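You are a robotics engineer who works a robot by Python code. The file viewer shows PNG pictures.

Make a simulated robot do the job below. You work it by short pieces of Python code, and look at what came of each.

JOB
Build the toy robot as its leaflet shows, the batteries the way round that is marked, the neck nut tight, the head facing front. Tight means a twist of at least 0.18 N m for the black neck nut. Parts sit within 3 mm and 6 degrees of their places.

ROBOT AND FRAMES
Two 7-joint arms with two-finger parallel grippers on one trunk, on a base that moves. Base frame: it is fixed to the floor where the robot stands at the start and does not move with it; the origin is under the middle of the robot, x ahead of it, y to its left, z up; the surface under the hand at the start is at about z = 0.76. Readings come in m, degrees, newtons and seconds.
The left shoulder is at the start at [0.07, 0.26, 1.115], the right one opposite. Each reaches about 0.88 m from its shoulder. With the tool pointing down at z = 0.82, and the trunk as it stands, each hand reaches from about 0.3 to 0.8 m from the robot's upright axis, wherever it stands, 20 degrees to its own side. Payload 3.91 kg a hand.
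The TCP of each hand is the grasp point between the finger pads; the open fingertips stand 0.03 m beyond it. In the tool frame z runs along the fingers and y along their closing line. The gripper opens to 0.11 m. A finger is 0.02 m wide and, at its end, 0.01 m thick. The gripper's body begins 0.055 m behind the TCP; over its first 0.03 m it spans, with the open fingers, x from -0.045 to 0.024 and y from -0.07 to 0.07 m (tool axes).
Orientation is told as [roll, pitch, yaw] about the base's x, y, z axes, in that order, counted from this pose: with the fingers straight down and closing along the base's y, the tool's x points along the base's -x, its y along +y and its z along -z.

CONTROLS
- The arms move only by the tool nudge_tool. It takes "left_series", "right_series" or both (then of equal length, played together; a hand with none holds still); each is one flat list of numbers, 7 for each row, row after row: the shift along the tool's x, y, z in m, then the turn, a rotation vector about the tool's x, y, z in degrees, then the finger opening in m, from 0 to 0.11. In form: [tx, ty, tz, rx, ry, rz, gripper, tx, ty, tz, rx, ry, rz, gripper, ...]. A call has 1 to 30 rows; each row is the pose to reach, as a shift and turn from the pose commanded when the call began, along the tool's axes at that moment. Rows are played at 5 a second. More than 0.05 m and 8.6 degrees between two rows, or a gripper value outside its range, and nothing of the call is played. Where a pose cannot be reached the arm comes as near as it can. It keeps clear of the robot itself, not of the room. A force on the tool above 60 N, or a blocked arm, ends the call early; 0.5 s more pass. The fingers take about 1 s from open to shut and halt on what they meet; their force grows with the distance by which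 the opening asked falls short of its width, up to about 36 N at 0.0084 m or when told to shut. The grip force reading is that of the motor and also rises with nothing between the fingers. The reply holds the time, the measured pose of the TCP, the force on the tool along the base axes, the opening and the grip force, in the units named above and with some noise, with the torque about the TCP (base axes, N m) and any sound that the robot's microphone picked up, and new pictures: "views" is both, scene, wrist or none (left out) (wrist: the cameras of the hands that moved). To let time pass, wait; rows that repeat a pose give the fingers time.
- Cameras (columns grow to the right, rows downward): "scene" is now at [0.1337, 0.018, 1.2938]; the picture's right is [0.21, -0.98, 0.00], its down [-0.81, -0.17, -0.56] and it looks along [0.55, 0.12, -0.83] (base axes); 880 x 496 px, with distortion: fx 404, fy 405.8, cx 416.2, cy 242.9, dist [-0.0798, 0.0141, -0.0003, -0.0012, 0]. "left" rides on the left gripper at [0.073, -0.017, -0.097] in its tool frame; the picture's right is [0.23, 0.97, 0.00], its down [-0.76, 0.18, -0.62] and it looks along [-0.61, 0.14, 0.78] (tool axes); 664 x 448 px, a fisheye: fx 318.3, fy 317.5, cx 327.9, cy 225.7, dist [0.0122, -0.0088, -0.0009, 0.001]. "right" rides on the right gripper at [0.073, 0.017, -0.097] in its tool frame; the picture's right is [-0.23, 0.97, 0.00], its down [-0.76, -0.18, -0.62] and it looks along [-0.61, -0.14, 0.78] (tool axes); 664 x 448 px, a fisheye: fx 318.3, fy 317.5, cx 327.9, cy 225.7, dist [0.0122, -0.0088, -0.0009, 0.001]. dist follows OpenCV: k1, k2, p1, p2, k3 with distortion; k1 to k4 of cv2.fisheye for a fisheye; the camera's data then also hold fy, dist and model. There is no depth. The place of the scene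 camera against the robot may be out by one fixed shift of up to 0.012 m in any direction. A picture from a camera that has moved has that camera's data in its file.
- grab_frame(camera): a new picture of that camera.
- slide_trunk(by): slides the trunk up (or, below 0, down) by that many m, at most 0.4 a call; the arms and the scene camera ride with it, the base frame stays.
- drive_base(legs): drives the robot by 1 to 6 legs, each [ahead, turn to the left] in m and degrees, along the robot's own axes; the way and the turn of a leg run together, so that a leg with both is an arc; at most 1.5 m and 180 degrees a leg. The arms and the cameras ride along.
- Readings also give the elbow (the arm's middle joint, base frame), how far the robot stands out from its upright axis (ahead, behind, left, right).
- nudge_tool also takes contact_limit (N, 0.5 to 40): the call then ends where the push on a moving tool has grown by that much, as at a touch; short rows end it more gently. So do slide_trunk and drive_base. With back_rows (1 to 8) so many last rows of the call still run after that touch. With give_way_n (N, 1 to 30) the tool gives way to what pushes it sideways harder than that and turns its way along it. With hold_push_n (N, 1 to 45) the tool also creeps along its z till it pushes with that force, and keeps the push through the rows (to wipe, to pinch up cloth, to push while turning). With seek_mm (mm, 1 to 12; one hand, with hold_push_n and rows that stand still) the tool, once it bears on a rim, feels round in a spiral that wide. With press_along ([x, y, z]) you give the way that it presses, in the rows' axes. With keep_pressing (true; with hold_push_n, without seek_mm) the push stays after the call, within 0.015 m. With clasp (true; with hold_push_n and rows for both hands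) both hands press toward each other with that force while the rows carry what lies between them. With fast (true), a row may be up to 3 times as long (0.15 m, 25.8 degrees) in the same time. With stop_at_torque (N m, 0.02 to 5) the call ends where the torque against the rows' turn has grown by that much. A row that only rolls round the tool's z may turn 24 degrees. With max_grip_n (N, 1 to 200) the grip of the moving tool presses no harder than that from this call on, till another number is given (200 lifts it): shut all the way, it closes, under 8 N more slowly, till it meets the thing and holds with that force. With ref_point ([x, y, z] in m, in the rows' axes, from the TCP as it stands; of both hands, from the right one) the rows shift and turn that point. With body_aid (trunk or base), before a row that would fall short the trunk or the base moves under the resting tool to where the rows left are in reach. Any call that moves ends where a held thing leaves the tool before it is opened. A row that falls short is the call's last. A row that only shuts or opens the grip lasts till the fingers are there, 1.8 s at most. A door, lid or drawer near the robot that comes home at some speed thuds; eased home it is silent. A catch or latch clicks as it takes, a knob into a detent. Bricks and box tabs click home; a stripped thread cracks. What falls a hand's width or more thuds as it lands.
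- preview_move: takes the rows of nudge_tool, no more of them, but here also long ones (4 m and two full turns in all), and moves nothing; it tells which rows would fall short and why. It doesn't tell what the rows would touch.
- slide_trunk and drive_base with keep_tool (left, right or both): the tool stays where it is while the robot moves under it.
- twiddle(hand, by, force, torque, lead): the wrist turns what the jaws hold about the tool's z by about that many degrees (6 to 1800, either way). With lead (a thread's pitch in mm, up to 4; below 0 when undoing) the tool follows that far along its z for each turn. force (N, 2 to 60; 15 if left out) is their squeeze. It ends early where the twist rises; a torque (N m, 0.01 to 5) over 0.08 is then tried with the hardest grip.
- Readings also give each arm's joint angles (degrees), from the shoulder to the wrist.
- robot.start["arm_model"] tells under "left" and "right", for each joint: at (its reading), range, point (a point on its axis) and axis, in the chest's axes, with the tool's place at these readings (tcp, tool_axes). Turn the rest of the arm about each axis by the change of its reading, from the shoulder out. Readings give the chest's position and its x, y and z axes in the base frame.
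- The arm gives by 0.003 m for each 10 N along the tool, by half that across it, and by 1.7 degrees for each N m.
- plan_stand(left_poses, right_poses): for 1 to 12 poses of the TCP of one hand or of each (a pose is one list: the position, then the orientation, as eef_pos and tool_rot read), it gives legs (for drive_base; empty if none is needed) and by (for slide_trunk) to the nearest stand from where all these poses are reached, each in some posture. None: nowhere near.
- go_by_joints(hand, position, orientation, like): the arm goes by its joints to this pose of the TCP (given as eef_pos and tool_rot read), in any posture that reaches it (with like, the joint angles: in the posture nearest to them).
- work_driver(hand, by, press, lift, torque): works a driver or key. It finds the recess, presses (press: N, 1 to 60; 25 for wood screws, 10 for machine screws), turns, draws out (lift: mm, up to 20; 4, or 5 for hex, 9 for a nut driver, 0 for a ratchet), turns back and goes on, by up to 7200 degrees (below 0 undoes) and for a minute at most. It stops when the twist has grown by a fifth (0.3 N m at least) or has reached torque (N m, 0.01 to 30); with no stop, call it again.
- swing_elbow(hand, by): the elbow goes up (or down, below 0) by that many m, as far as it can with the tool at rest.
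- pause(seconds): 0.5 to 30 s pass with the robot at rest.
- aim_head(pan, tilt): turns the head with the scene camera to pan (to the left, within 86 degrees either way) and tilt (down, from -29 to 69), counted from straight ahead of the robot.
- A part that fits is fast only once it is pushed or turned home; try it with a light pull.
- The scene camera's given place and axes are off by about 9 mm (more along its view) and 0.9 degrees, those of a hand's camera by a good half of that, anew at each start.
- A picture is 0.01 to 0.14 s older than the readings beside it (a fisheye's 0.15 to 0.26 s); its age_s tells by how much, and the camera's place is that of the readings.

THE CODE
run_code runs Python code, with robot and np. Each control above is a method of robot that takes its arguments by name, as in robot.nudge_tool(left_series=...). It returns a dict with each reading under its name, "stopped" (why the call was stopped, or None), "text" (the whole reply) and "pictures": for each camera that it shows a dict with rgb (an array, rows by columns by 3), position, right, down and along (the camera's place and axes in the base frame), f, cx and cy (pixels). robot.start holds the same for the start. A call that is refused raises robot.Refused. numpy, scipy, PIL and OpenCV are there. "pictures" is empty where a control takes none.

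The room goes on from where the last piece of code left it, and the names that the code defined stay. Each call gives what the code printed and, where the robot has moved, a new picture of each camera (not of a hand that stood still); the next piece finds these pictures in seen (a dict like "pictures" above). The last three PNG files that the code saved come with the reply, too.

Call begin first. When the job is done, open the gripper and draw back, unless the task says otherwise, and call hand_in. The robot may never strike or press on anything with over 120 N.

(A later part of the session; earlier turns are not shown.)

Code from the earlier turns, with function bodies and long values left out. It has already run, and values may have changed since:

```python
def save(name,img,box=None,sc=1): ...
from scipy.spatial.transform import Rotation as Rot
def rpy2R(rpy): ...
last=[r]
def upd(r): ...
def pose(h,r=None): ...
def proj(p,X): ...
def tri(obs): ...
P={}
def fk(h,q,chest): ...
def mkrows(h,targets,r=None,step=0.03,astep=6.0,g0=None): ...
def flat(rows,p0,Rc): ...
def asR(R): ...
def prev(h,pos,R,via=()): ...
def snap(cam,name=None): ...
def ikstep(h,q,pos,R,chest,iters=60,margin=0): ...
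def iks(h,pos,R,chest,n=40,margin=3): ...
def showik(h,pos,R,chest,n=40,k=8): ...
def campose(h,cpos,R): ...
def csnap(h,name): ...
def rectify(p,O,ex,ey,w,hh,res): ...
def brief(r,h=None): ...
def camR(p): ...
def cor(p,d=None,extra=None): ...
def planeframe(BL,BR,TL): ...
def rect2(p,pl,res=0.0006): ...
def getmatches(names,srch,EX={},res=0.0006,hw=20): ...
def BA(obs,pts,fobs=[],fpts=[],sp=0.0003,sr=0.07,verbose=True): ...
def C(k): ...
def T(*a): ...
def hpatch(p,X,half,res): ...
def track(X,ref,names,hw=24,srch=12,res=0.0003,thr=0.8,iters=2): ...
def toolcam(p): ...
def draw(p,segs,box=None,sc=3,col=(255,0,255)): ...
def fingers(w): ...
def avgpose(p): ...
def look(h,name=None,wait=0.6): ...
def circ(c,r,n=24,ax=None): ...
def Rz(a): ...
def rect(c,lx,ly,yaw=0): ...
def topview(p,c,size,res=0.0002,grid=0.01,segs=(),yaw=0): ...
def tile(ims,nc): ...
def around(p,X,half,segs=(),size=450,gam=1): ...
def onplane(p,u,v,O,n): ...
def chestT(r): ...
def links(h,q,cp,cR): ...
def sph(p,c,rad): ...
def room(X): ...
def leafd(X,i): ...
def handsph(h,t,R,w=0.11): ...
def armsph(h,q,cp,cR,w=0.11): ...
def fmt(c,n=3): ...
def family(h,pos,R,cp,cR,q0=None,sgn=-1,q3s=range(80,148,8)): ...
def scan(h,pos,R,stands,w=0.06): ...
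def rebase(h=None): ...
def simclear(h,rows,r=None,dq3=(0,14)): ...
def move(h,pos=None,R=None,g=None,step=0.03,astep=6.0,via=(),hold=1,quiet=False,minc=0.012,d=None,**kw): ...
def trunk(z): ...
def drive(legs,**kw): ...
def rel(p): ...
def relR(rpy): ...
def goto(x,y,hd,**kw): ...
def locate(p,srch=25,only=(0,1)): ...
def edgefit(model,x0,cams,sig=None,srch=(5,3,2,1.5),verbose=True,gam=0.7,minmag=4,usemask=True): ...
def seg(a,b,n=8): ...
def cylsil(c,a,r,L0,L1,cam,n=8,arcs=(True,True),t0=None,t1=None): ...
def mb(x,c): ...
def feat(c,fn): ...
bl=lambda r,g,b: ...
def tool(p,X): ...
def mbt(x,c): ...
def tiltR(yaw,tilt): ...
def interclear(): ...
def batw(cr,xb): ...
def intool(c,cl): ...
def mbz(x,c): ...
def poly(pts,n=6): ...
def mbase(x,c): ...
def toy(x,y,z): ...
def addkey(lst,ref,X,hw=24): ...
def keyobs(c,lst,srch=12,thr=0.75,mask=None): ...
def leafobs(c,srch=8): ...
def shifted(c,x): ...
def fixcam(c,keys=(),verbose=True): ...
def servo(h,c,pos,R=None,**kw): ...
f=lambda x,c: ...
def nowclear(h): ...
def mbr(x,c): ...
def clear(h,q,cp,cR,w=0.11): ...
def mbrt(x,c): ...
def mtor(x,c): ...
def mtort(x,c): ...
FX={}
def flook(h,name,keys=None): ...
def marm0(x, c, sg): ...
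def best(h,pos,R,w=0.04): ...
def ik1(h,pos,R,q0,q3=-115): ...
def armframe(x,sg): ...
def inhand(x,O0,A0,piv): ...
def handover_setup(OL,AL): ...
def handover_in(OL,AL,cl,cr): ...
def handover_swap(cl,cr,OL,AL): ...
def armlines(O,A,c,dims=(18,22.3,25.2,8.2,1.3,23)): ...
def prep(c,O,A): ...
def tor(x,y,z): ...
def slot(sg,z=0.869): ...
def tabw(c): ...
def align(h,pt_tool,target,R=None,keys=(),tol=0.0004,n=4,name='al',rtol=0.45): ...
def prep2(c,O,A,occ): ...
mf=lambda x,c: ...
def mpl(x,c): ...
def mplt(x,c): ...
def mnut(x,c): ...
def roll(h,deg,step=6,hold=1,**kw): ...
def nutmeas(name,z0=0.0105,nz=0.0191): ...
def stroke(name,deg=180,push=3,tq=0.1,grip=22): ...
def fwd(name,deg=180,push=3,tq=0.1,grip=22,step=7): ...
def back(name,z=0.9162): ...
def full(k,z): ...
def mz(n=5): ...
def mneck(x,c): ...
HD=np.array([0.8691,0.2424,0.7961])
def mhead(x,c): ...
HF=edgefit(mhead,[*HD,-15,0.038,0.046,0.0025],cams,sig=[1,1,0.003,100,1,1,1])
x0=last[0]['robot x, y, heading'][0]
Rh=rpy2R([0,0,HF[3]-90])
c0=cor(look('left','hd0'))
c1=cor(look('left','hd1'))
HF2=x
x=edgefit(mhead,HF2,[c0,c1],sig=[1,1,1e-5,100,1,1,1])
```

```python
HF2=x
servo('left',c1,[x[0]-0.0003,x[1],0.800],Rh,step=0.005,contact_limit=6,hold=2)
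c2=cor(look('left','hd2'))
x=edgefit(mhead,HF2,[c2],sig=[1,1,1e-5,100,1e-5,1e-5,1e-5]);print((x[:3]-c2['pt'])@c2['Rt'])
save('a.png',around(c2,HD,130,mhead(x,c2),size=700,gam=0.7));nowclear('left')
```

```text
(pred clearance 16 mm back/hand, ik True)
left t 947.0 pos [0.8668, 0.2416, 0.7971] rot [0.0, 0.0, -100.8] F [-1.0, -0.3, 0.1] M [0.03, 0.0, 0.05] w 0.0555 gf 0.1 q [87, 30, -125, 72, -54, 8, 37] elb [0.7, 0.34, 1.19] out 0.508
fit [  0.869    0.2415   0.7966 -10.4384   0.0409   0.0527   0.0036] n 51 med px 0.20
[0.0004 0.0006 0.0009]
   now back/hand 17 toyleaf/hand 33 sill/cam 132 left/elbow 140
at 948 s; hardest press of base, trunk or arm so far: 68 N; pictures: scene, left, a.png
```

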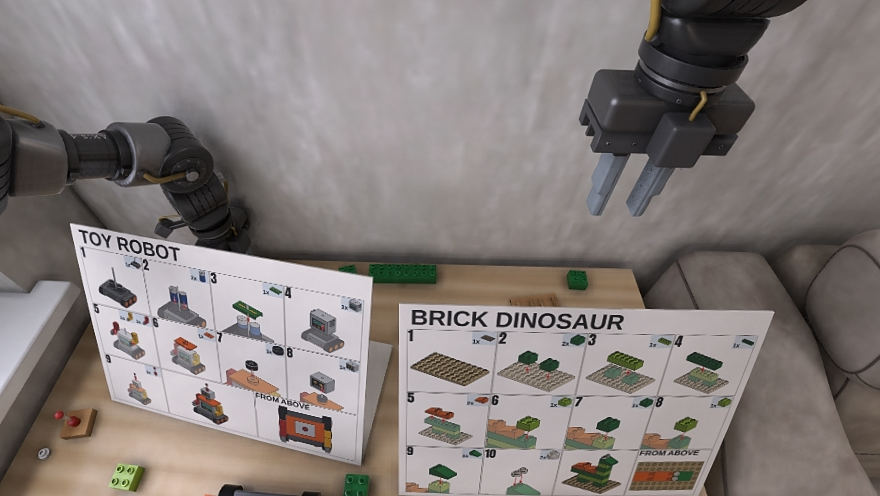

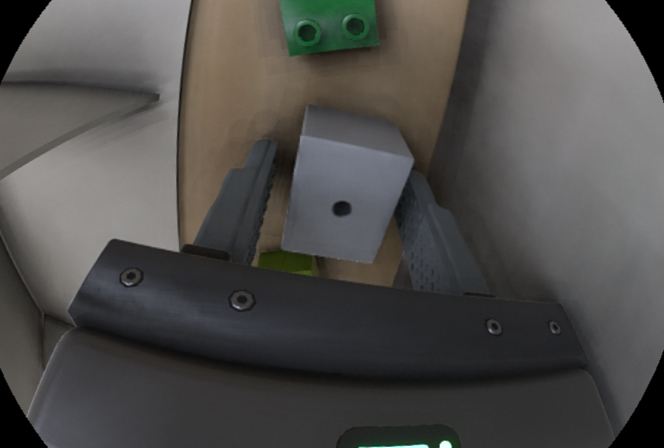

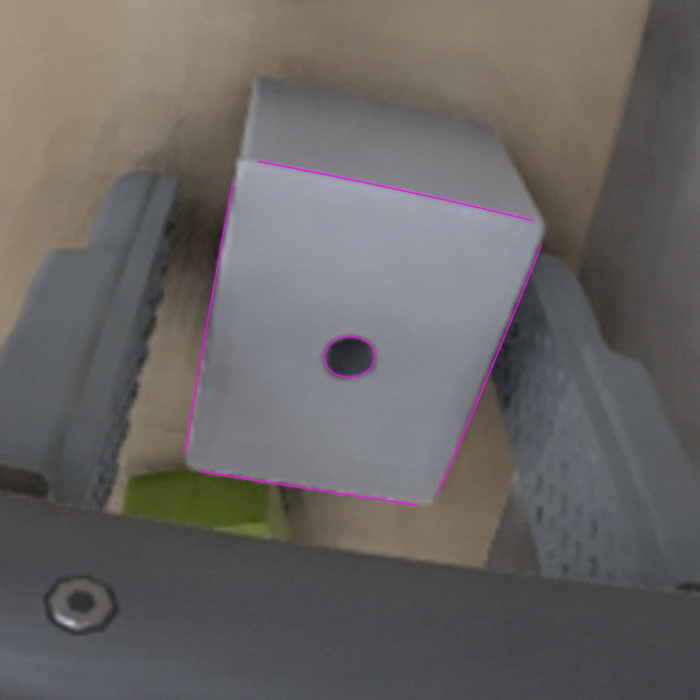

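```python
move('left',g=0.0,max_grip_n=22,hold=4)
c3=cor(look('left','hd3'))
x=edgefit(mhead,x,[c3],sig=[1,1,1e-5,100,1e-5,1e-5,1e-5]);print((x[:3]-c3['pt'])@c3['Rt'], c3['Rt'].round(4))
HG=x.copy()
move('left',d=[0,0,0.015],step=0.005,contact_limit=8,quiet=True)
move('left',[0.864,0.242,0.86],step=0.015,contact_limit=10,quiet=True)
move('left',[0.855,0.242,0.97],step=0.02,quiet=True)
move('left',[0.845,0.235,1.11],step=0.025)
c4=cor(look('left','hd4'))
def mht(x,c):
    R=Rot.from_euler('xyz',[x[4],x[5],x[3]],degrees=True).as_matrix();o=np.array(x[:3]);f=lambda L:o+np.array(L)@R.T
    L=[f(l) for l in poly(rect([0,0,0],0.0527,0.0409,0),8)]+[f(circ([0,0,0],0.0036,12))]
    L+=[f(seg(np.array([0.02635,-0.018,0.0368]),np.array([0.02635,0.018,0.0368]),8))]
    L+=[f(seg(np.array([0.02635,s*0.02045,0.003]),np.array([0.02635,s*0.02045,0.034]),8)) for s in(-1,1)]
    return L
ims=[]
for k in['hd3','hd4']:
    tc=toolcam(P[k]);HT=edgefit(mht,[0,0,0.001,0,0,0],[tc],sig=[1,1,0.002,100,2,2],usemask=False)
    ims.append(around(tc,[0.005,0,0.005],110,mht(HT,tc),size=600,gam=0.7))
save('a.png',tile(ims,2))
```

```text
(pred clearance 16 mm back/hand, ik True)
left t 949.6 pos [0.8673, 0.2418, 0.7968] rot [0.0, -0.1, -100.8] F [-0.6, 0.3, 0.3] M [-0.02, 0.0, -0.01] w 0.0397 gf 22.3 q [87, 30, -125, 72, -54, 8, 36] elb [0.7, 0.34, 1.19] out 0.508
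fit [  0.8689   0.2415   0.7966 -10.6675   0.0409   0.0527   0.0036] n 51 med px 0.20
[0.0002 0.0002 0.0005] [[ 0.1874  0.9823  0.0003]
 [ 0.9823 -0.1874 -0.0009]
 [-0.0008  0.0005 -1.    ]]
  (pred clearance 31 mm back/hand, ik True)
left t 956.9 pos [0.8464, 0.237, 1.1096] rot [-0.1, -0.1, -100.8] F [0.6, 0.6, -0.1] M [0.01, 0.02, 0.0] w 0.0397 gf 21.7 q [124, 33, -125, 90, -76, 28, 42] elb [0.64, 0.36, 1.4] out 0.529
fit [-0.0005  0.0005  0.0017 -0.058   0.2068 -0.755 ] n 69 med px 0.23
fit [-0.0016  0.0007  0.0027 -0.4165  0.3585  1.2777] n 72 med px 0.31
at 958 s; hardest press of base, trunk or arm so far: 68 N; pictures: scene, left, a.png
```

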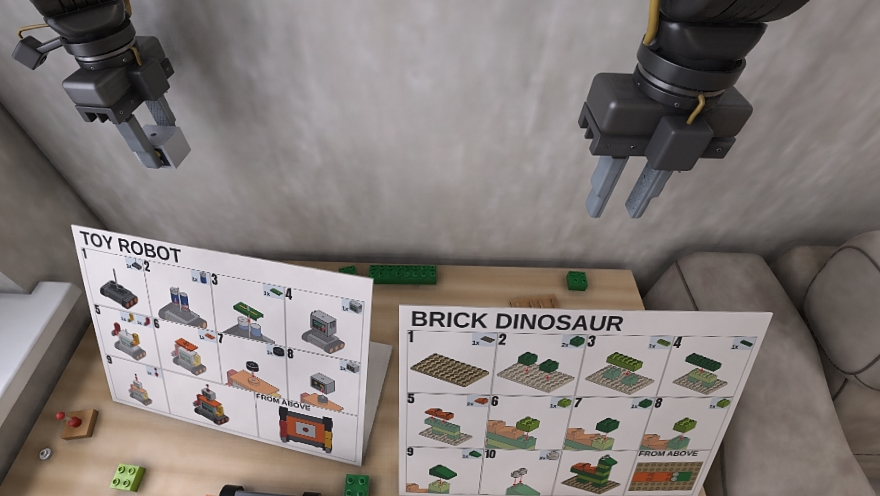

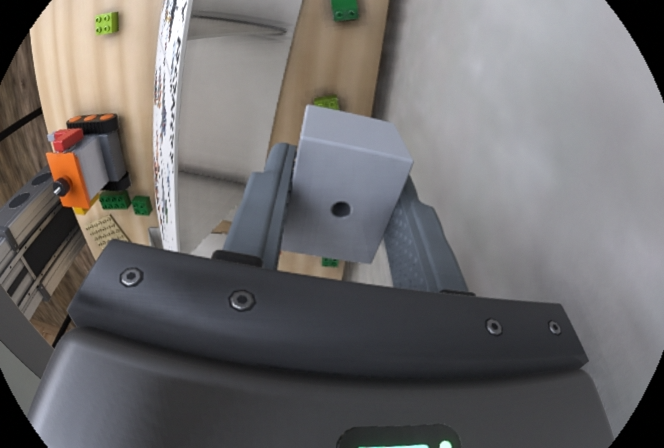

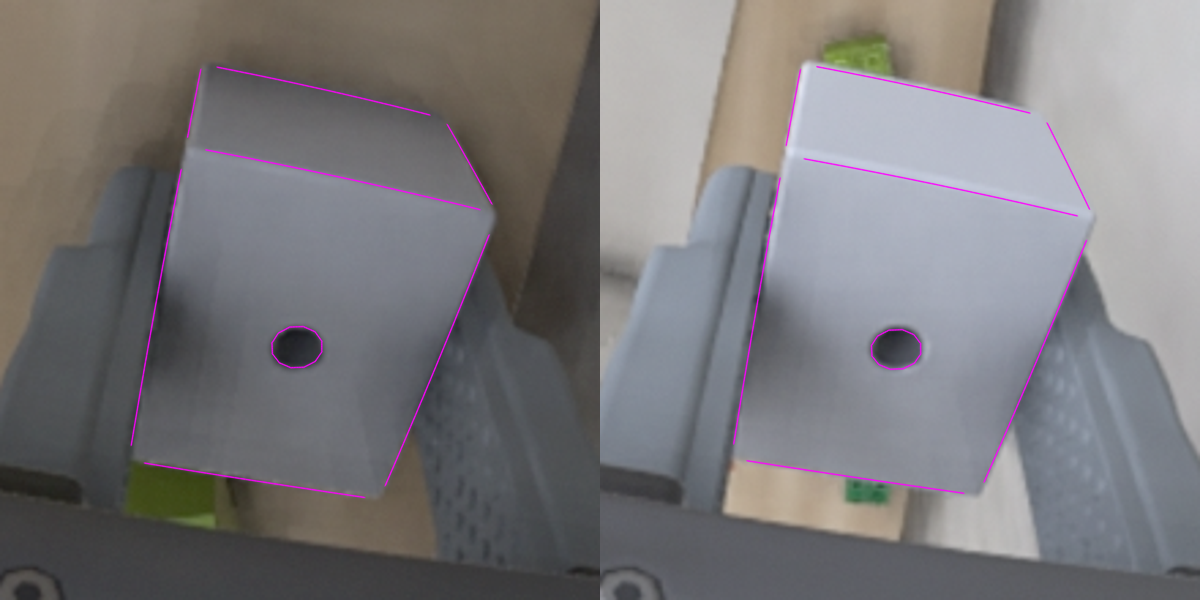

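```python
move('left',[0.67,0.05,1.15],[0,0,-93],via=[([0.80,0.17,1.13],[0,0,-98])])
interclear()
drive([[-0.30,0]])
print(pose('left')[0],pose('right')[0]);nowclear('left');nowclear('right');print(last[0]['left_grip_width'])
st=[(*last[0]['robot x, y, heading'],1.21)]
scan('left',np.array([0.447,0.116,0.935]),rpy2R([0,0,-95.7]),st,w=0.06)
```

```text
left t 960.2 pos [0.6704, 0.0496, 1.1497] rot [-0.2, 0.1, -93.2] F [-0.3, 0.2, -0.5] M [0.0, 0.0, -0.01] w 0.0397 gf 22.4 q [132, 22, -105, 127, -67, 32, 105] elb [0.63, 0.29, 1.47] out 0.442
hands apart 207 mm hand hand
[-0.0236, -0.0631, -1.5] [-0.0255, -0.0678, 1.2314] None ['head pan, tilt: [-0.1, 50.0]', 'hardest press of base, trunk or arm so far: 68 N', 'stops so far: 1']
[0.3697 0.0565 1.1492] [ 0.3854 -0.2767  1.151 ]
   now left/elbow 208 dinoleaf/hand 280 toyleaf/hand 297 sill/upper 437
   now dinoleaf/hand 249 toyleaf/hand 368 back/cam 433 sill/hand 770
0.0397
(-0.0236, -0.0631, -1.5, 1.21) 
     [  99.   29. -105.  115.  -77.    2.   82.] toyleaf/hand 127 left/elbow 159 dinoleaf/hand 169
     [ 108.   25. -120.  116.  -63.    5.   84.] toyleaf/hand 127 dinoleaf/hand 169 left/elbow 177
     [ 115.   21. -132.  117.  -51.    7.   86.] toyleaf/hand 127 dinoleaf/hand 169 left/elbow 201
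     [ 121.   14. -145.  118.  -37.    9.   88.] toyleaf/hand 127 dinoleaf/hand 169 left/elbow 240
at 963 s; hardest press of base, trunk or arm so far: 68 N; pictures: scene, right, left
```

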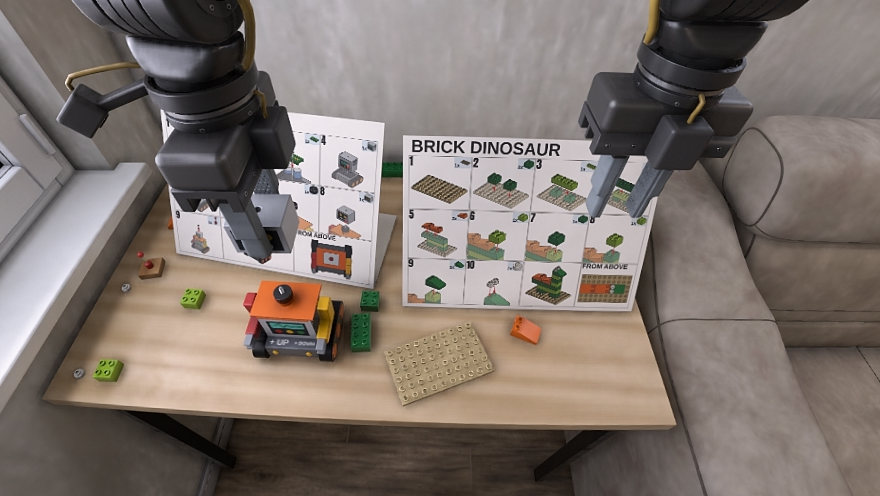

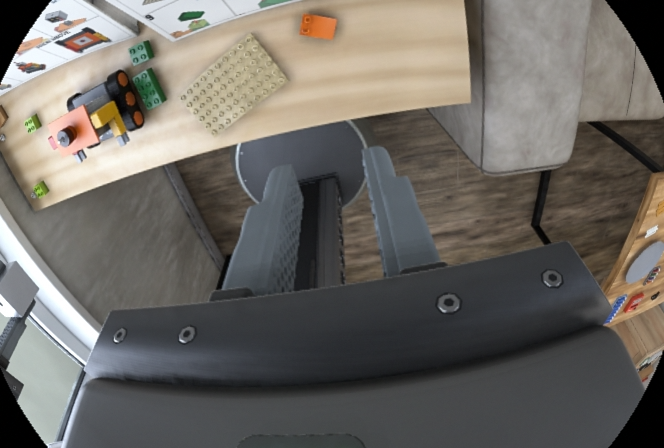

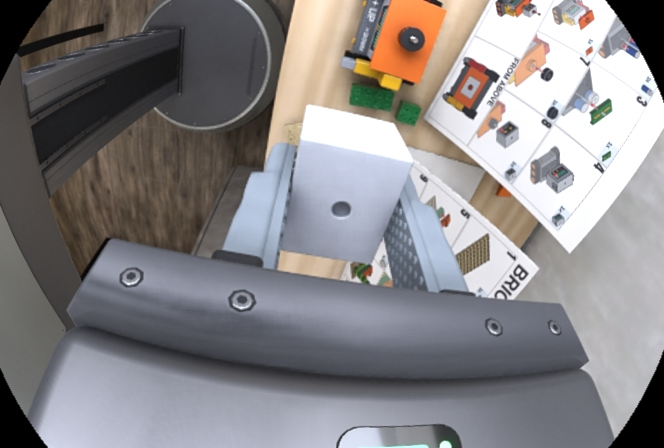

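```python
Rhd=rpy2R([0,0,-95.7])
move('left',[0.447,0.116,0.975],Rhd,via=[([0.43,0.10,1.06],Rhd)])
for az,pit,d in[(-120,-40,0.17),(-100,-40,0.17),(-100,-45,0.15),(-135,-40,0.17)]:
    p=np.array([0.447+d*np.cos(np.radians(az)),0.116+d*np.sin(np.radians(az)),0.90])
    R=rpy2R([0,pit,az-180]);print(az,pit,p,R[:,2].round(2))
    try:
        prev('right',p,R,via=[([0.38,-0.2,1.1],[0,0,-240]),([0.38,-0.12,1.0],[0,-20,az-180])])
        scan('right',p,R,[(*last[0]['robot x, y, heading'],1.23)],w=0.1)
    except Exception as e: print(e)
c=flook('left','hd5',keys=())
```

```text
left t 965.4 pos [0.4461, 0.1141, 0.9731] rot [0.0, -0.1, -95.7] F [-0.9, -0.2, -0.5] M [0.03, 0.0, -0.02] w 0.0397 gf 21.5 q [110, 26, -120, 117, -63, 8, 84] elb [0.39, 0.33, 1.34] out 0.475
-120 -40 [ 0.362  -0.0312  0.9   ] [ 0.32  0.56 -0.77]
every row is in reach
(-0.0236, -0.0631, -1.5, 1.23) 
     [  78.   13. -105.  126.  -46.  -47.  120.] dinoleaf/hand 113 toyleaf/hand 152 back/elbow 432
     [  89.    9. -120.  126.  -31.  -46.  123.] dinoleaf/hand 113 toyleaf/hand 152 back/elbow 421
     [  97.    2. -132.  126.  -17.  -46.  125.] dinoleaf/hand 114 toyleaf/hand 152 back/elbow 421
     [ 105.   -7. -145.  126.   -2.  -45.  128.] dinoleaf/hand 113 toyleaf/hand 152 back/elbow 435
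-100 -40 [ 0.4175 -0.0514  0.9   ] [ 0.11  0.63 -0.77]
every row is in reach
(-0.0236, -0.0631, -1.5, 1.23) 
     [  81.   22. -105.  113.  -35.  -17.   87.] dinoleaf/hand 64 toyleaf/hand 102 back/elbow 439
     [  90.   18. -120.  114.  -21.  -16.   91.] dinoleaf/hand 64 toyleaf/hand 102 back/elbow 428
     [  97.   13. -132.  114.  -10.  -15.   95.] dinoleaf/hand 64 toyleaf/hand 102 back/elbow 424
     [ 104.    6. -145.  114.    4.  -15.   99.] dinoleaf/hand 64 toyleaf/hand 102 back/elbow 425
-100 -45 [ 0.421  -0.0317  0.9   ] [ 0.12  0.7  -0.71]
every row is in reach
(-0.0236, -0.0631, -1.5, 1.23) 
     [  78.   22. -105.  112.  -29.  -18.   83.] dinoleaf/hand 68 toyleaf/hand 95 back/elbow 442
     [  88.   18. -120.  112.  -15.  -16.   88.] dinoleaf/hand 68 toyleaf/hand 95 back/elbow 428
     [  95.   13. -132.  112.   -4.  -16.   92.] dinoleaf/hand 68 toyleaf/hand 95 back/elbow 423
     [ 101.    5. -145.  112.    9.  -16.   97.] dinoleaf/hand 68 toyleaf/hand 95 back/elbow 423
-135 -40 [ 0.3268 -0.0042  0.9   ] [ 0.45  0.45 -0.77]
every row is in reach
(-0.0236, -0.0631, -1.5, 1.23) none
fix left 28 0 [ 0.34 -0.06 -0.56  0.03 -0.01 -0.01] res 0.05 toy marks off mm [[-0.4, -0.6]]
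at 966 s; hardest press of base, trunk or arm so far: 68 N; pictures: scene, left
```

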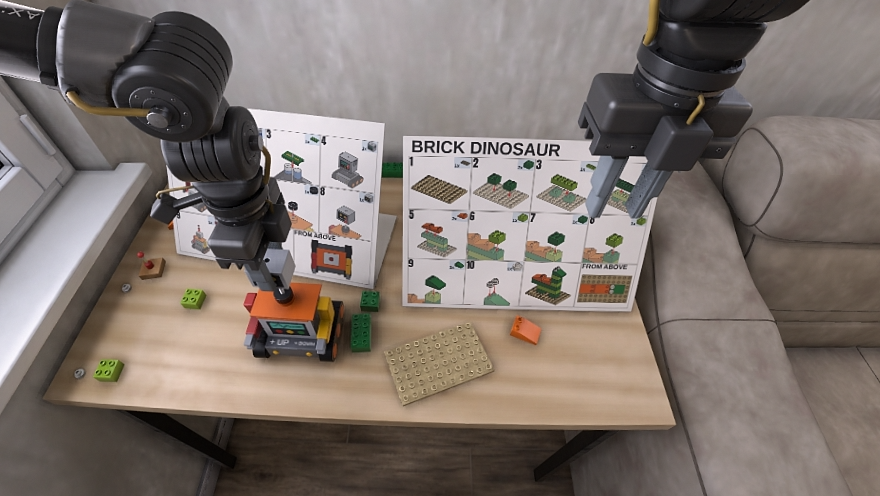

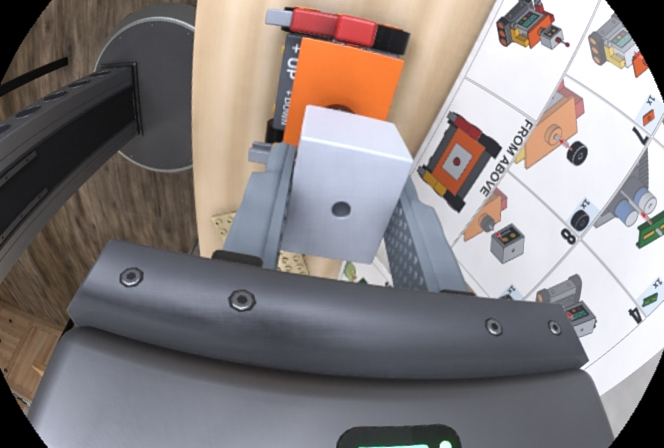

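```python
az,pit,d=-113,-45,0.145
RV=(np.array([0.447+d*np.cos(np.radians(az)),0.116+d*np.sin(np.radians(az)),0.89]),rpy2R([0,pit,az-180]))
move('right',[0.39,-0.12,1.0],[0,-20,az-180],g=0.1,via=[([0.39,-0.2,1.1],[0,0,-240])])
interclear()
move('right',RV[0],RV[1],step=0.02)
interclear();nowclear('right')
cr=flook('right','hd6r',keys=());cl=flook('left','hd6',keys=())
save('a.png',around(cr,np.array([0.447,0.116,0.925]),100,size=900,gam=0.8))
```

```text
right t 970.5 pos [0.3892, -0.1206, 0.9999] rot [-0.1, -20.3, 66.9] F [0.0, 0.6, -0.4] M [0.0, 0.03, -0.01] w 0.0999 gf 0.1 q [107, 17, -108, 128, -55, -8, 130] elb [0.39, -0.42, 1.33] out 0.475
hands apart 152 mm hand hand
right t 972.7 pos [0.3909, -0.0166, 0.891] rot [-0.1, -44.9, 67.1] F [0.4, 0.4, -0.4] M [0.0, 0.02, 0.0] w 0.0999 gf 0.1 q [78, 16, -109, 118, -27, -37, 97] elb [0.39, -0.42, 1.14] out 0.475
hands apart 111 mm hand hand
   now dinoleaf/hand 91 toyleaf/hand 120 back/elbow 440 sill/hand 460
fix right 12 0 [-0.03 -0.07  0.05  0.01 -0.04 -0.  ] res 0.07 toy marks off mm []
fix left 28 0 [ 0.01 -0.2  -0.19  0.02 -0.01 -0.02] res 0.04 toy marks off mm [[-0.4, -0.6]]
at 974 s; hardest press of base, trunk or arm so far: 68 N; pictures: scene, right, a.png
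```

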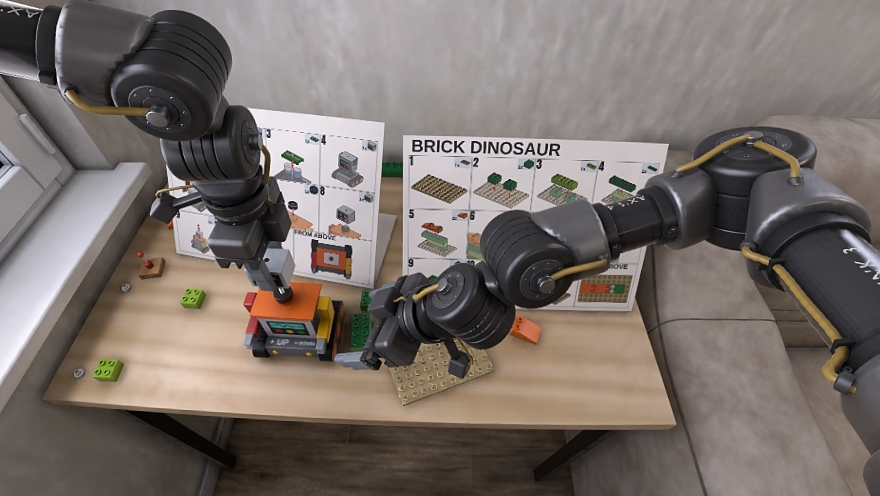

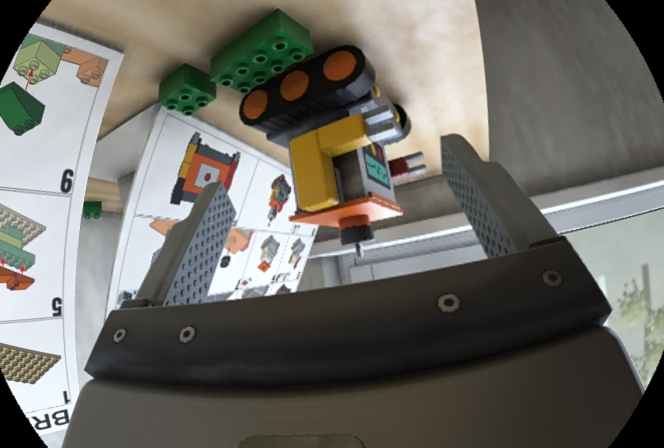

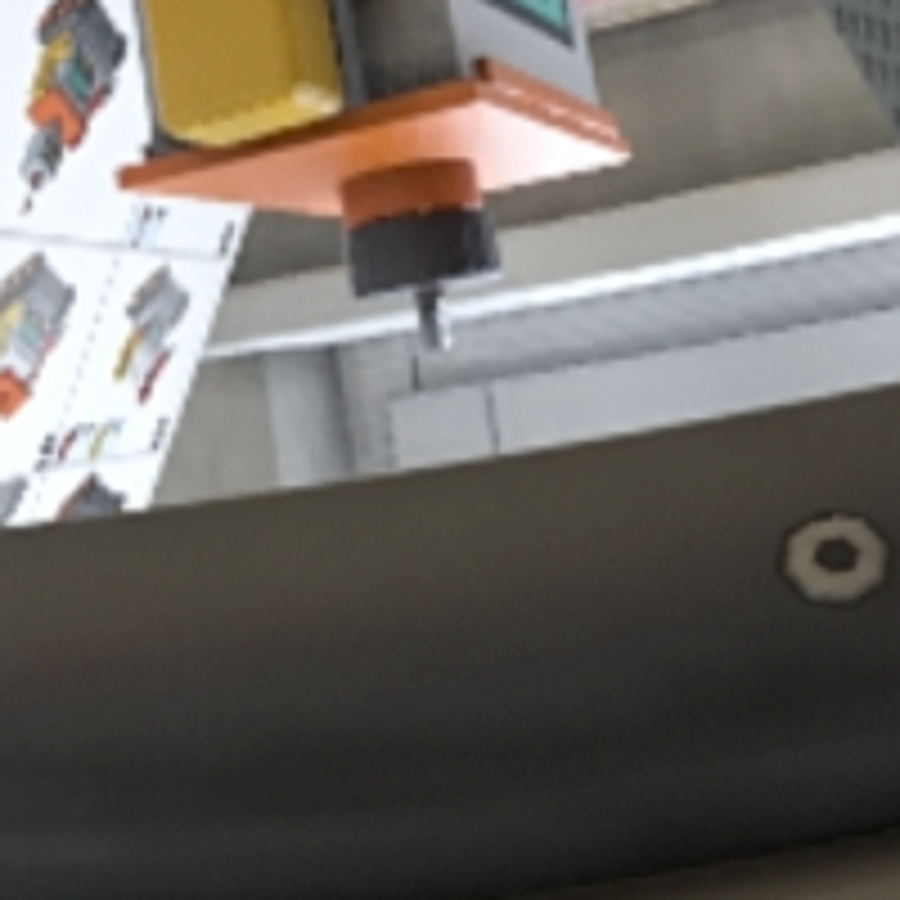

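```python
az,pit,d=-113,-65,0.135
RV=(np.array([0.447+d*np.cos(np.radians(az)),0.116+d*np.sin(np.radians(az)),0.92]),rpy2R([0,pit,az-180]))
prev('right',RV[0],RV[1])
move('right',RV[0],RV[1],step=0.02,astep=4)
interclear();nowclear('right')
cr=flook('right','hd7r',keys=());cl=flook('left','hd7',keys=())
save('a.png',np.rot90(around(cr,np.array([0.447,0.116,0.925]),100,size=900,gam=0.7),2).copy())
```

```text
every row is in reach
right t 975.6 pos [0.3939, -0.0084, 0.9192] rot [0.1, -64.9, 67.1] F [1.3, -0.1, 0.3] M [0.02, -0.01, 0.04] w 0.0999 gf 0.1 q [65, 25, -106, 120, 2, -34, 66] elb [0.35, -0.47, 1.07] out 0.475
hands apart 94 mm hand hand
   now dinoleaf/hand 107 toyleaf/hand 131 sill/hand 450 back/hand 475
fix right 26 0 [ 0.5  -0.49  0.67 -0.   -0.08 -0.02] res 0.05 toy marks off mm []
fix left 28 0 [-0.01 -0.25 -0.17  0.02 -0.01 -0.02] res 0.04 toy marks off mm [[-0.4, -0.6]]
at 977 s; hardest press of base, trunk or arm so far: 68 N; pictures: scene, right, a.png
```

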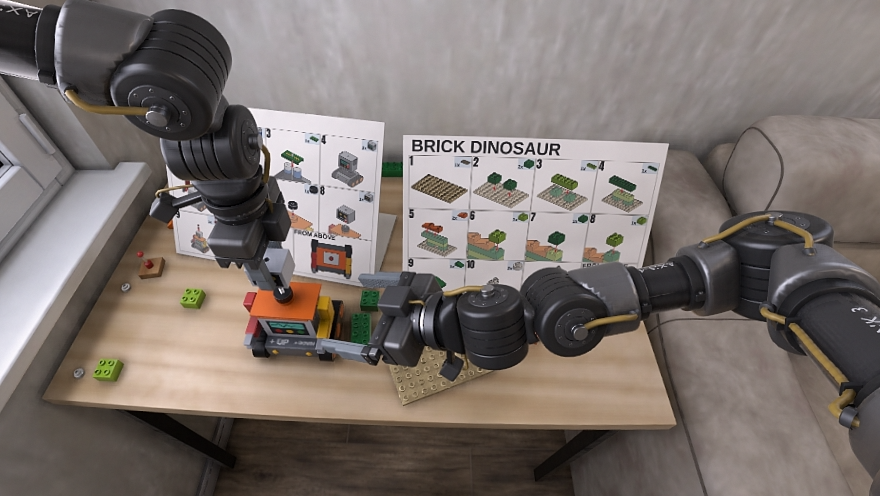

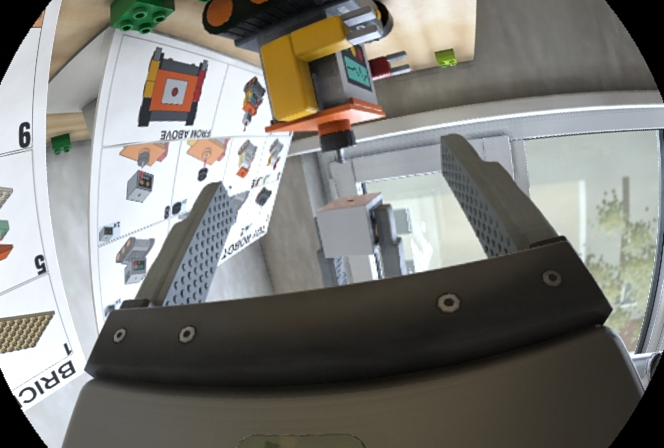

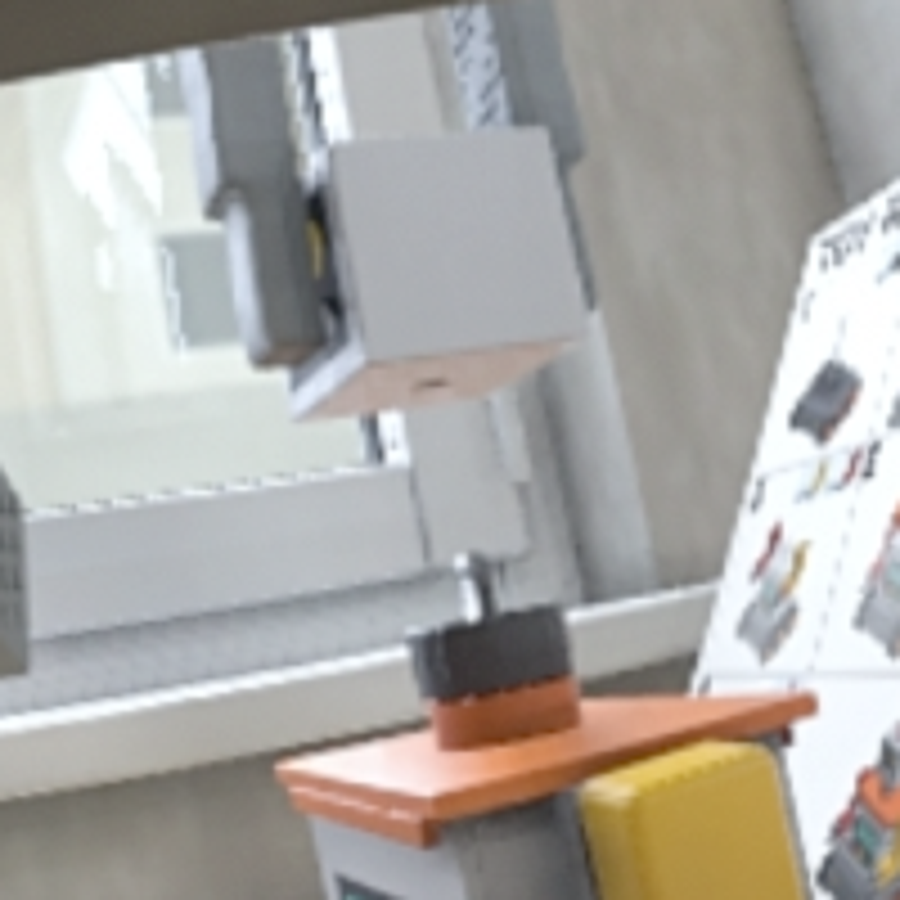

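```python
def mht2(x,c):
    R=Rot.from_euler('xyz',[x[4],x[5],x[3]],degrees=True).as_matrix();o=np.array(x[:3]);f=lambda L:o+np.array(L,float)@R.T
    a,b,h=x[6]/2,x[7]/2,x[8];S=lambda p,q:f(seg(np.array(p,float),np.array(q,float),8))
    if c['cam']=='left':
        L=[S([-a,-b*.85,0],[-a,b*.85,0]),S([-a*.85,b,0],[a*.85,b,0]),S([-a*.85,-b,0],[a*.85,-b,0]),f(circ([0,0,0],0.0036,12)),S([a,-b*.85,h],[a,b*.85,h])]
        L+=[S([a,s*b,0.004],[a,s*b,h-0.004]) for s in(-1,1)]
    else:
        L=[S([-a,-b*.85,0],[-a,b*.85,0]),S([-a,-b*.85,h],[-a,b*.85,h]),S([a,-b*.85,h],[a,b*.85,h]),S([-a*.85,b,h],[a*.85,b,h]),S([-a,b,0.003],[-a,b,h-0.003]),S([a,-b,h-0.007],[a,-b,h-0.001])]
    return L
tcl=intool(cl,cl);tcr=intool(cr,cl)
HT=edgefit(mht2,[0,0,0.001,0,0,0,0.0527,0.0409,0.0368],[tcl,tcr],sig=[1,1,0.002,100,2,2,0.001,0.001,0.001],usemask=False,srch=(3,2,1.5))
Rht=Rot.from_euler('xyz',[HT[4],HT[5],HT[3]],degrees=True).as_matrix()
headb=HT[:3]+Rht@[0,0,HT[8]];print(headb,tool(cl,headb))
save('a.png',tile([around(tcl,[0.005,0,0.005],110,mht2(HT,tcl),size=700,gam=0.7),around(tcr,[0,0,0.04],60,mht2(HT,tcr)+[circ(headb,0.0036)]+[(s-cl['pt'])@cl['Rt'] for s in cylsil([0.447,0.116,0],[0,0,1],0.003,0.895,0.9066,cr)+cylsil([0.447,0.116,0],[0,0,1],0.0137,0.882,0.8945,cr)],size=700,gam=0.7)],2))
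```

```text
fit [ 0.0013  0.0001 -0.001  -0.9513  0.1162 -0.1853  0.0514  0.0392  0.037 ] n 114 med px 0.24
[0.0012 0.     0.036 ] [0.4463 0.1159 0.9375]
at 977 s; hardest press of base, trunk or arm so far: 68 N; pictures: a.png
```

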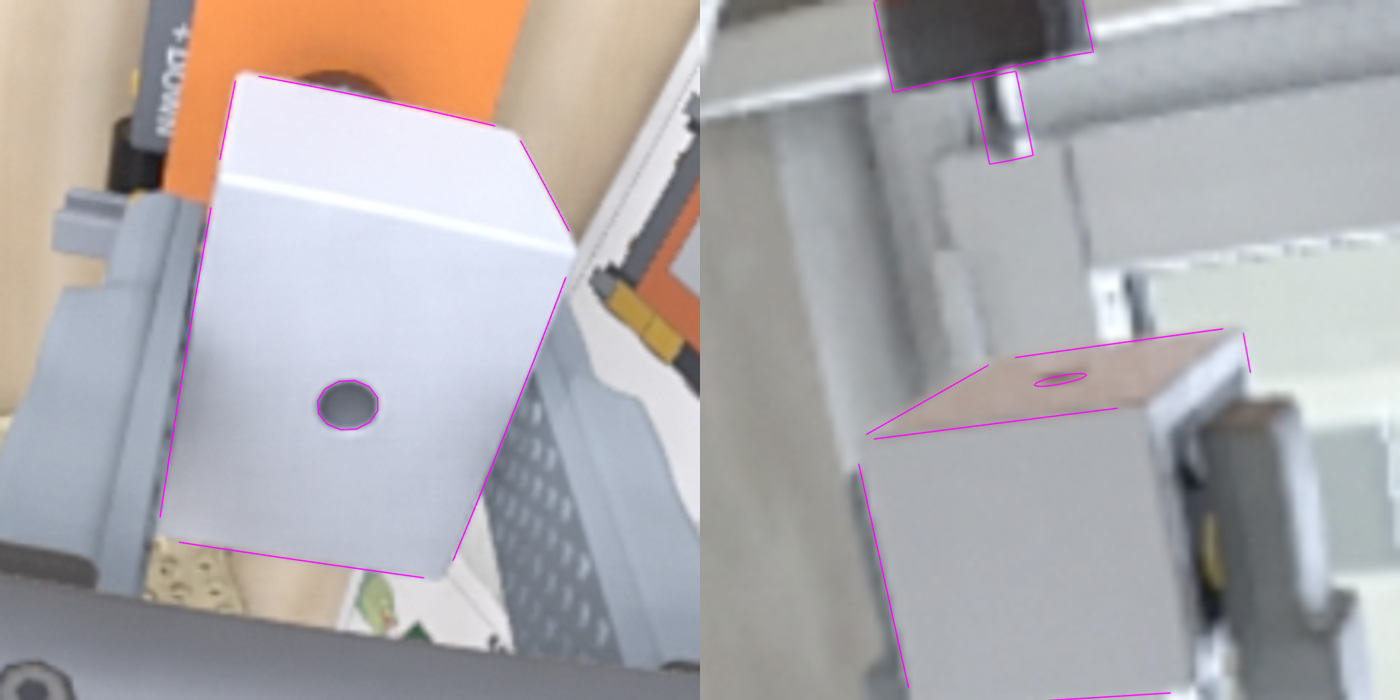

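```python
headb=np.array([0.0006,0.0001,0.037])
servo('left',cl,np.array([0.447,0.116,0.913])-Rhd@headb,Rhd,step=0.006,hold=2,quiet=True)
cl=align('left',headb,[0.4470,0.1160,0.9115],Rhd,n=3,tol=0.0005,name='hd8')
cr=flook('right','hd8r',keys=())
tcr=intool(cr,cl)
rodsegs=cylsil([0.447,0.116,0],[0,0,1],0.003,0.895,0.9066,cr)+cylsil([0.447,0.116,0],[0,0,1],0.0137,0.882,0.8945,cr)
save('a.png',np.rot90(tile([around(cr,np.array([0.447,0.116,0.91]),45,s,size=720,gam=0.7) for s in([],rodsegs+[tool(cl,s) for s in mht2([0.0006,0.0001,0,0,0,0,0.0527,0.0409,0.037],cr)+[circ(headb,0.0036)]])],2),2).copy())
```

```text
err mm [-1.   -0.81 -2.84] deg [ 0.01 -0.    0.08]
err mm [-0.75 -0.78  0.15] deg [-0.   -0.03  0.03]
err mm [0.51 0.04 0.53] deg [0.03 0.   0.06]
err mm [ 0.16 -0.97  0.67] deg [-0.01 -0.06  0.05]
fix right 26 0 [ 0.42 -0.5   0.59 -0.   -0.09 -0.02] res 0.07 toy marks off mm []
at 983 s; hardest press of base, trunk or arm so far: 68 N; pictures: scene, left, a.png
```

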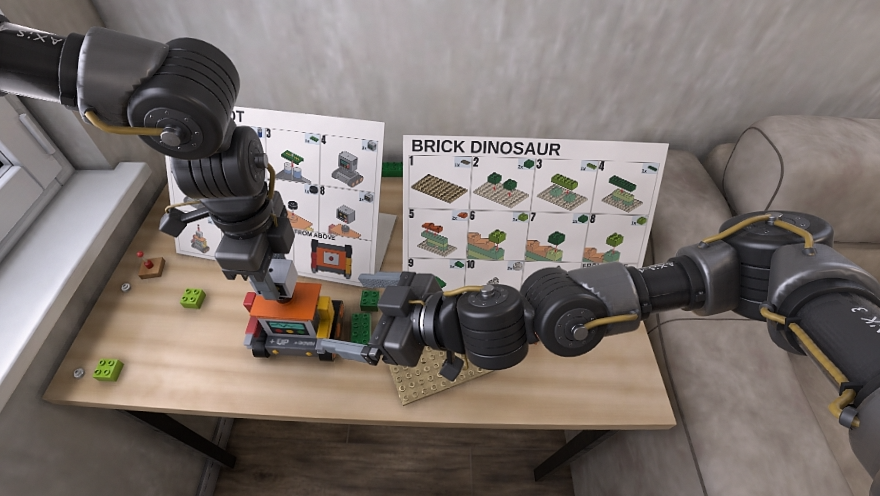

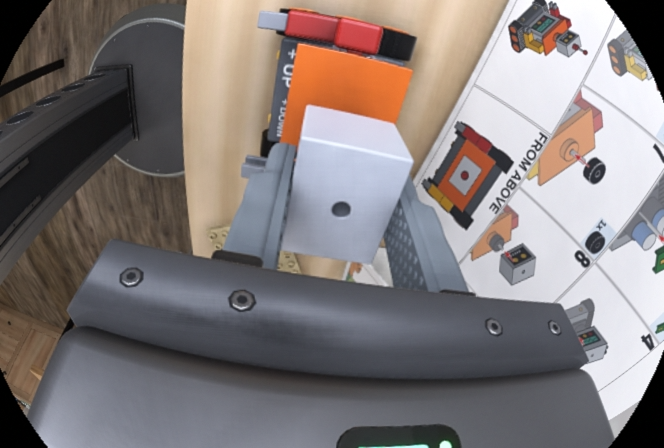

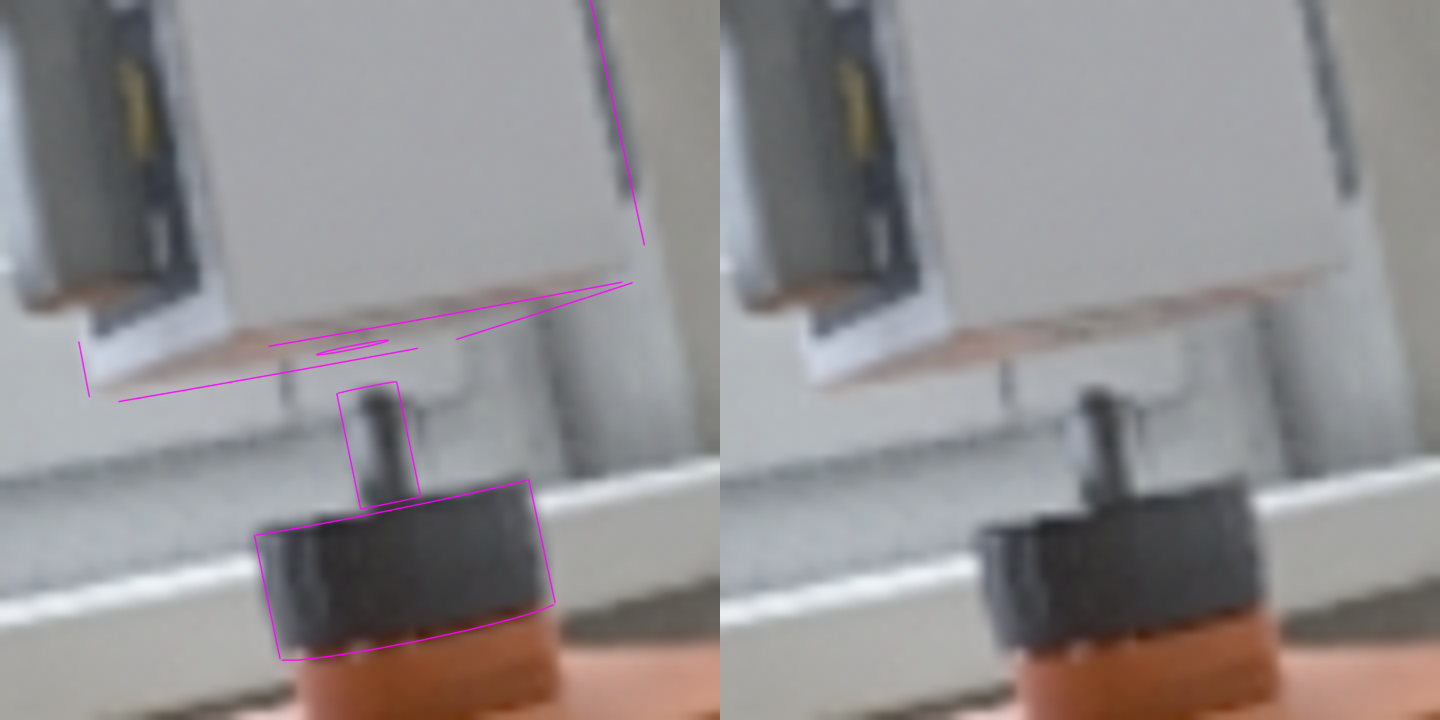

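```python
headb=np.array([0.0011,0.0,0.0358])
cl=align('left',headb,[0.4470,0.1160,0.9105],Rhd,n=3,tol=0.0005,name='hd9')
r=move('left',d=[0,0,-0.018],step=0.0007,contact_limit=4,hold=1)
cl=flook('left','hd10',keys=());print(tool(cl,headb),last[0]['left_mean force'])
cr=flook('right','hd10r',keys=())
save('a.png',np.rot90(around(cr,np.array([0.447,0.116,0.905]),60,size=720,gam=0.7),2).copy())
```

```text
err mm [-0.03 -1.46 -2.22] deg [-0.   -0.05  0.05]
err mm [-0.11 -0.54  0.15] deg [ 0.01 -0.02  0.07]
err mm [0.87 0.38 0.31] deg [ 0.01 -0.02  0.06]
err mm [-0.31  0.19 -0.39] deg [ 0.03 -0.    0.1 ]
left t 993.0 pos [0.4462, 0.1143, 0.9336] rot [0.0, -0.1, -95.7] F [0.7, 0.4, 1.3] M [0.0, -0.02, 0.0] w 0.0397 gf 21.8 q [105, 25, -121, 115, -62, 3, 82] elb [0.4, 0.32, 1.31] out 0.472
STOPPED stopped in row 24 (left hand): the force on the tool changed by as much as was asked; the commanded pose now lies on the row's line, as far along as the tool got
  >> heard: snap
  >> stopped in row 24 (left hand): the force on the tool changed by as much as was asked; the commanded pose now lies on the row's line, as far along as the tool got
fix left 18 0 [ 0.58  0.26 -0.08  0.07 -0.03 -0.01] res 0.04 toy marks off mm [[-0.4, -0.6], [0.5, -0.9]]
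[0.4469 0.1158 0.8973] [-0.31, -0.95, 1.24]
fix right 26 0 [ 0.49 -0.45  0.59  0.   -0.08 -0.02] res 0.06 toy marks off mm []
at 994 s; hardest press of base, trunk or arm so far: 68 N; pictures: scene, left, a.png
```

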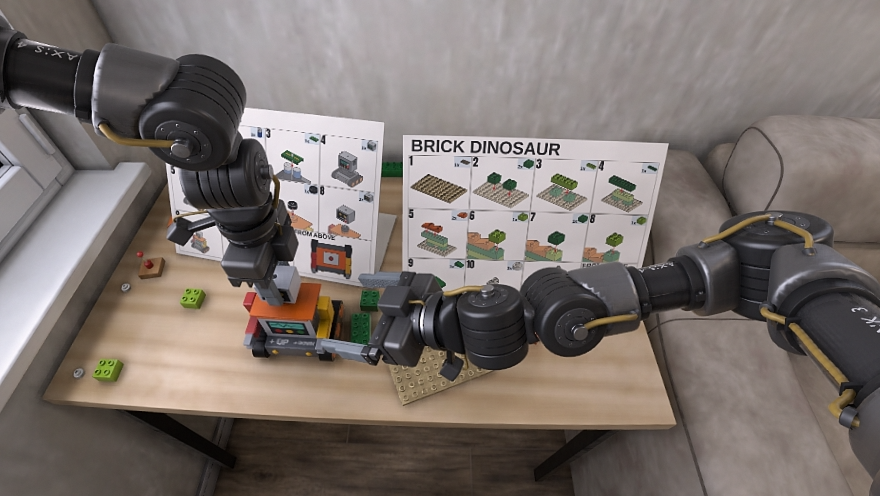

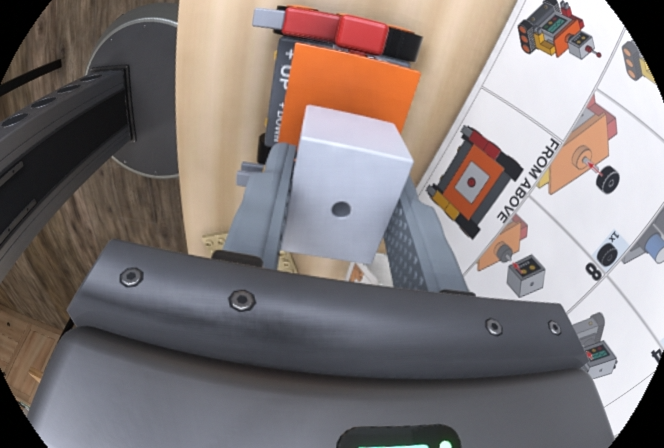

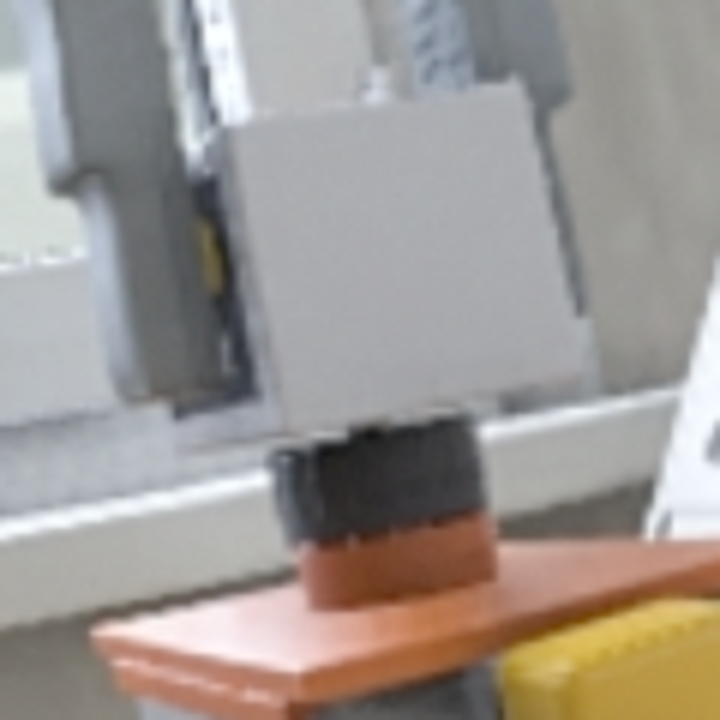

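```python
r=upd(robot.nudge_tool(left_series=[0,0,0,0,0,0,0]*14,hold_push_n=10));rebase('left');brief(r,'left')
cl=flook('left','hd11',keys=());print(tool(cl,headb),last[0]['left_mean force'])
cr=flook('right','hd11r',keys=())
save('a.png',np.rot90(tile([around(FX[k],np.array([0.447,0.116,0.905]),50,size=700,gam=0.7) for k in('hd11r','hd10r')],2),2).copy())
```

```text
left t 997.1 pos [0.4462, 0.1143, 0.9336] rot [0.0, -0.2, -95.7] F [0.3, -1.3, 9.7] M [0.01, 0.05, -0.03] w 0.0397 gf 21.8 q [105, 25, -121, 114, -62, 3, 82] elb [0.4, 0.32, 1.31] out 0.472
fix left 18 0 [ 0.61  0.33 -0.1   0.06 -0.03 -0.01] res 0.04 toy marks off mm [[-0.4, -0.5], [0.5, -0.8]]
[0.447  0.1158 0.8972] [-0.68, -1.26, 9.77]
fix right 27 0 [ 0.32  0.32  0.43  0.01 -0.07  0.02] res 0.08 toy marks off mm []
at 998 s; hardest press of base, trunk or arm so far: 68 N; pictures: scene, a.png
```

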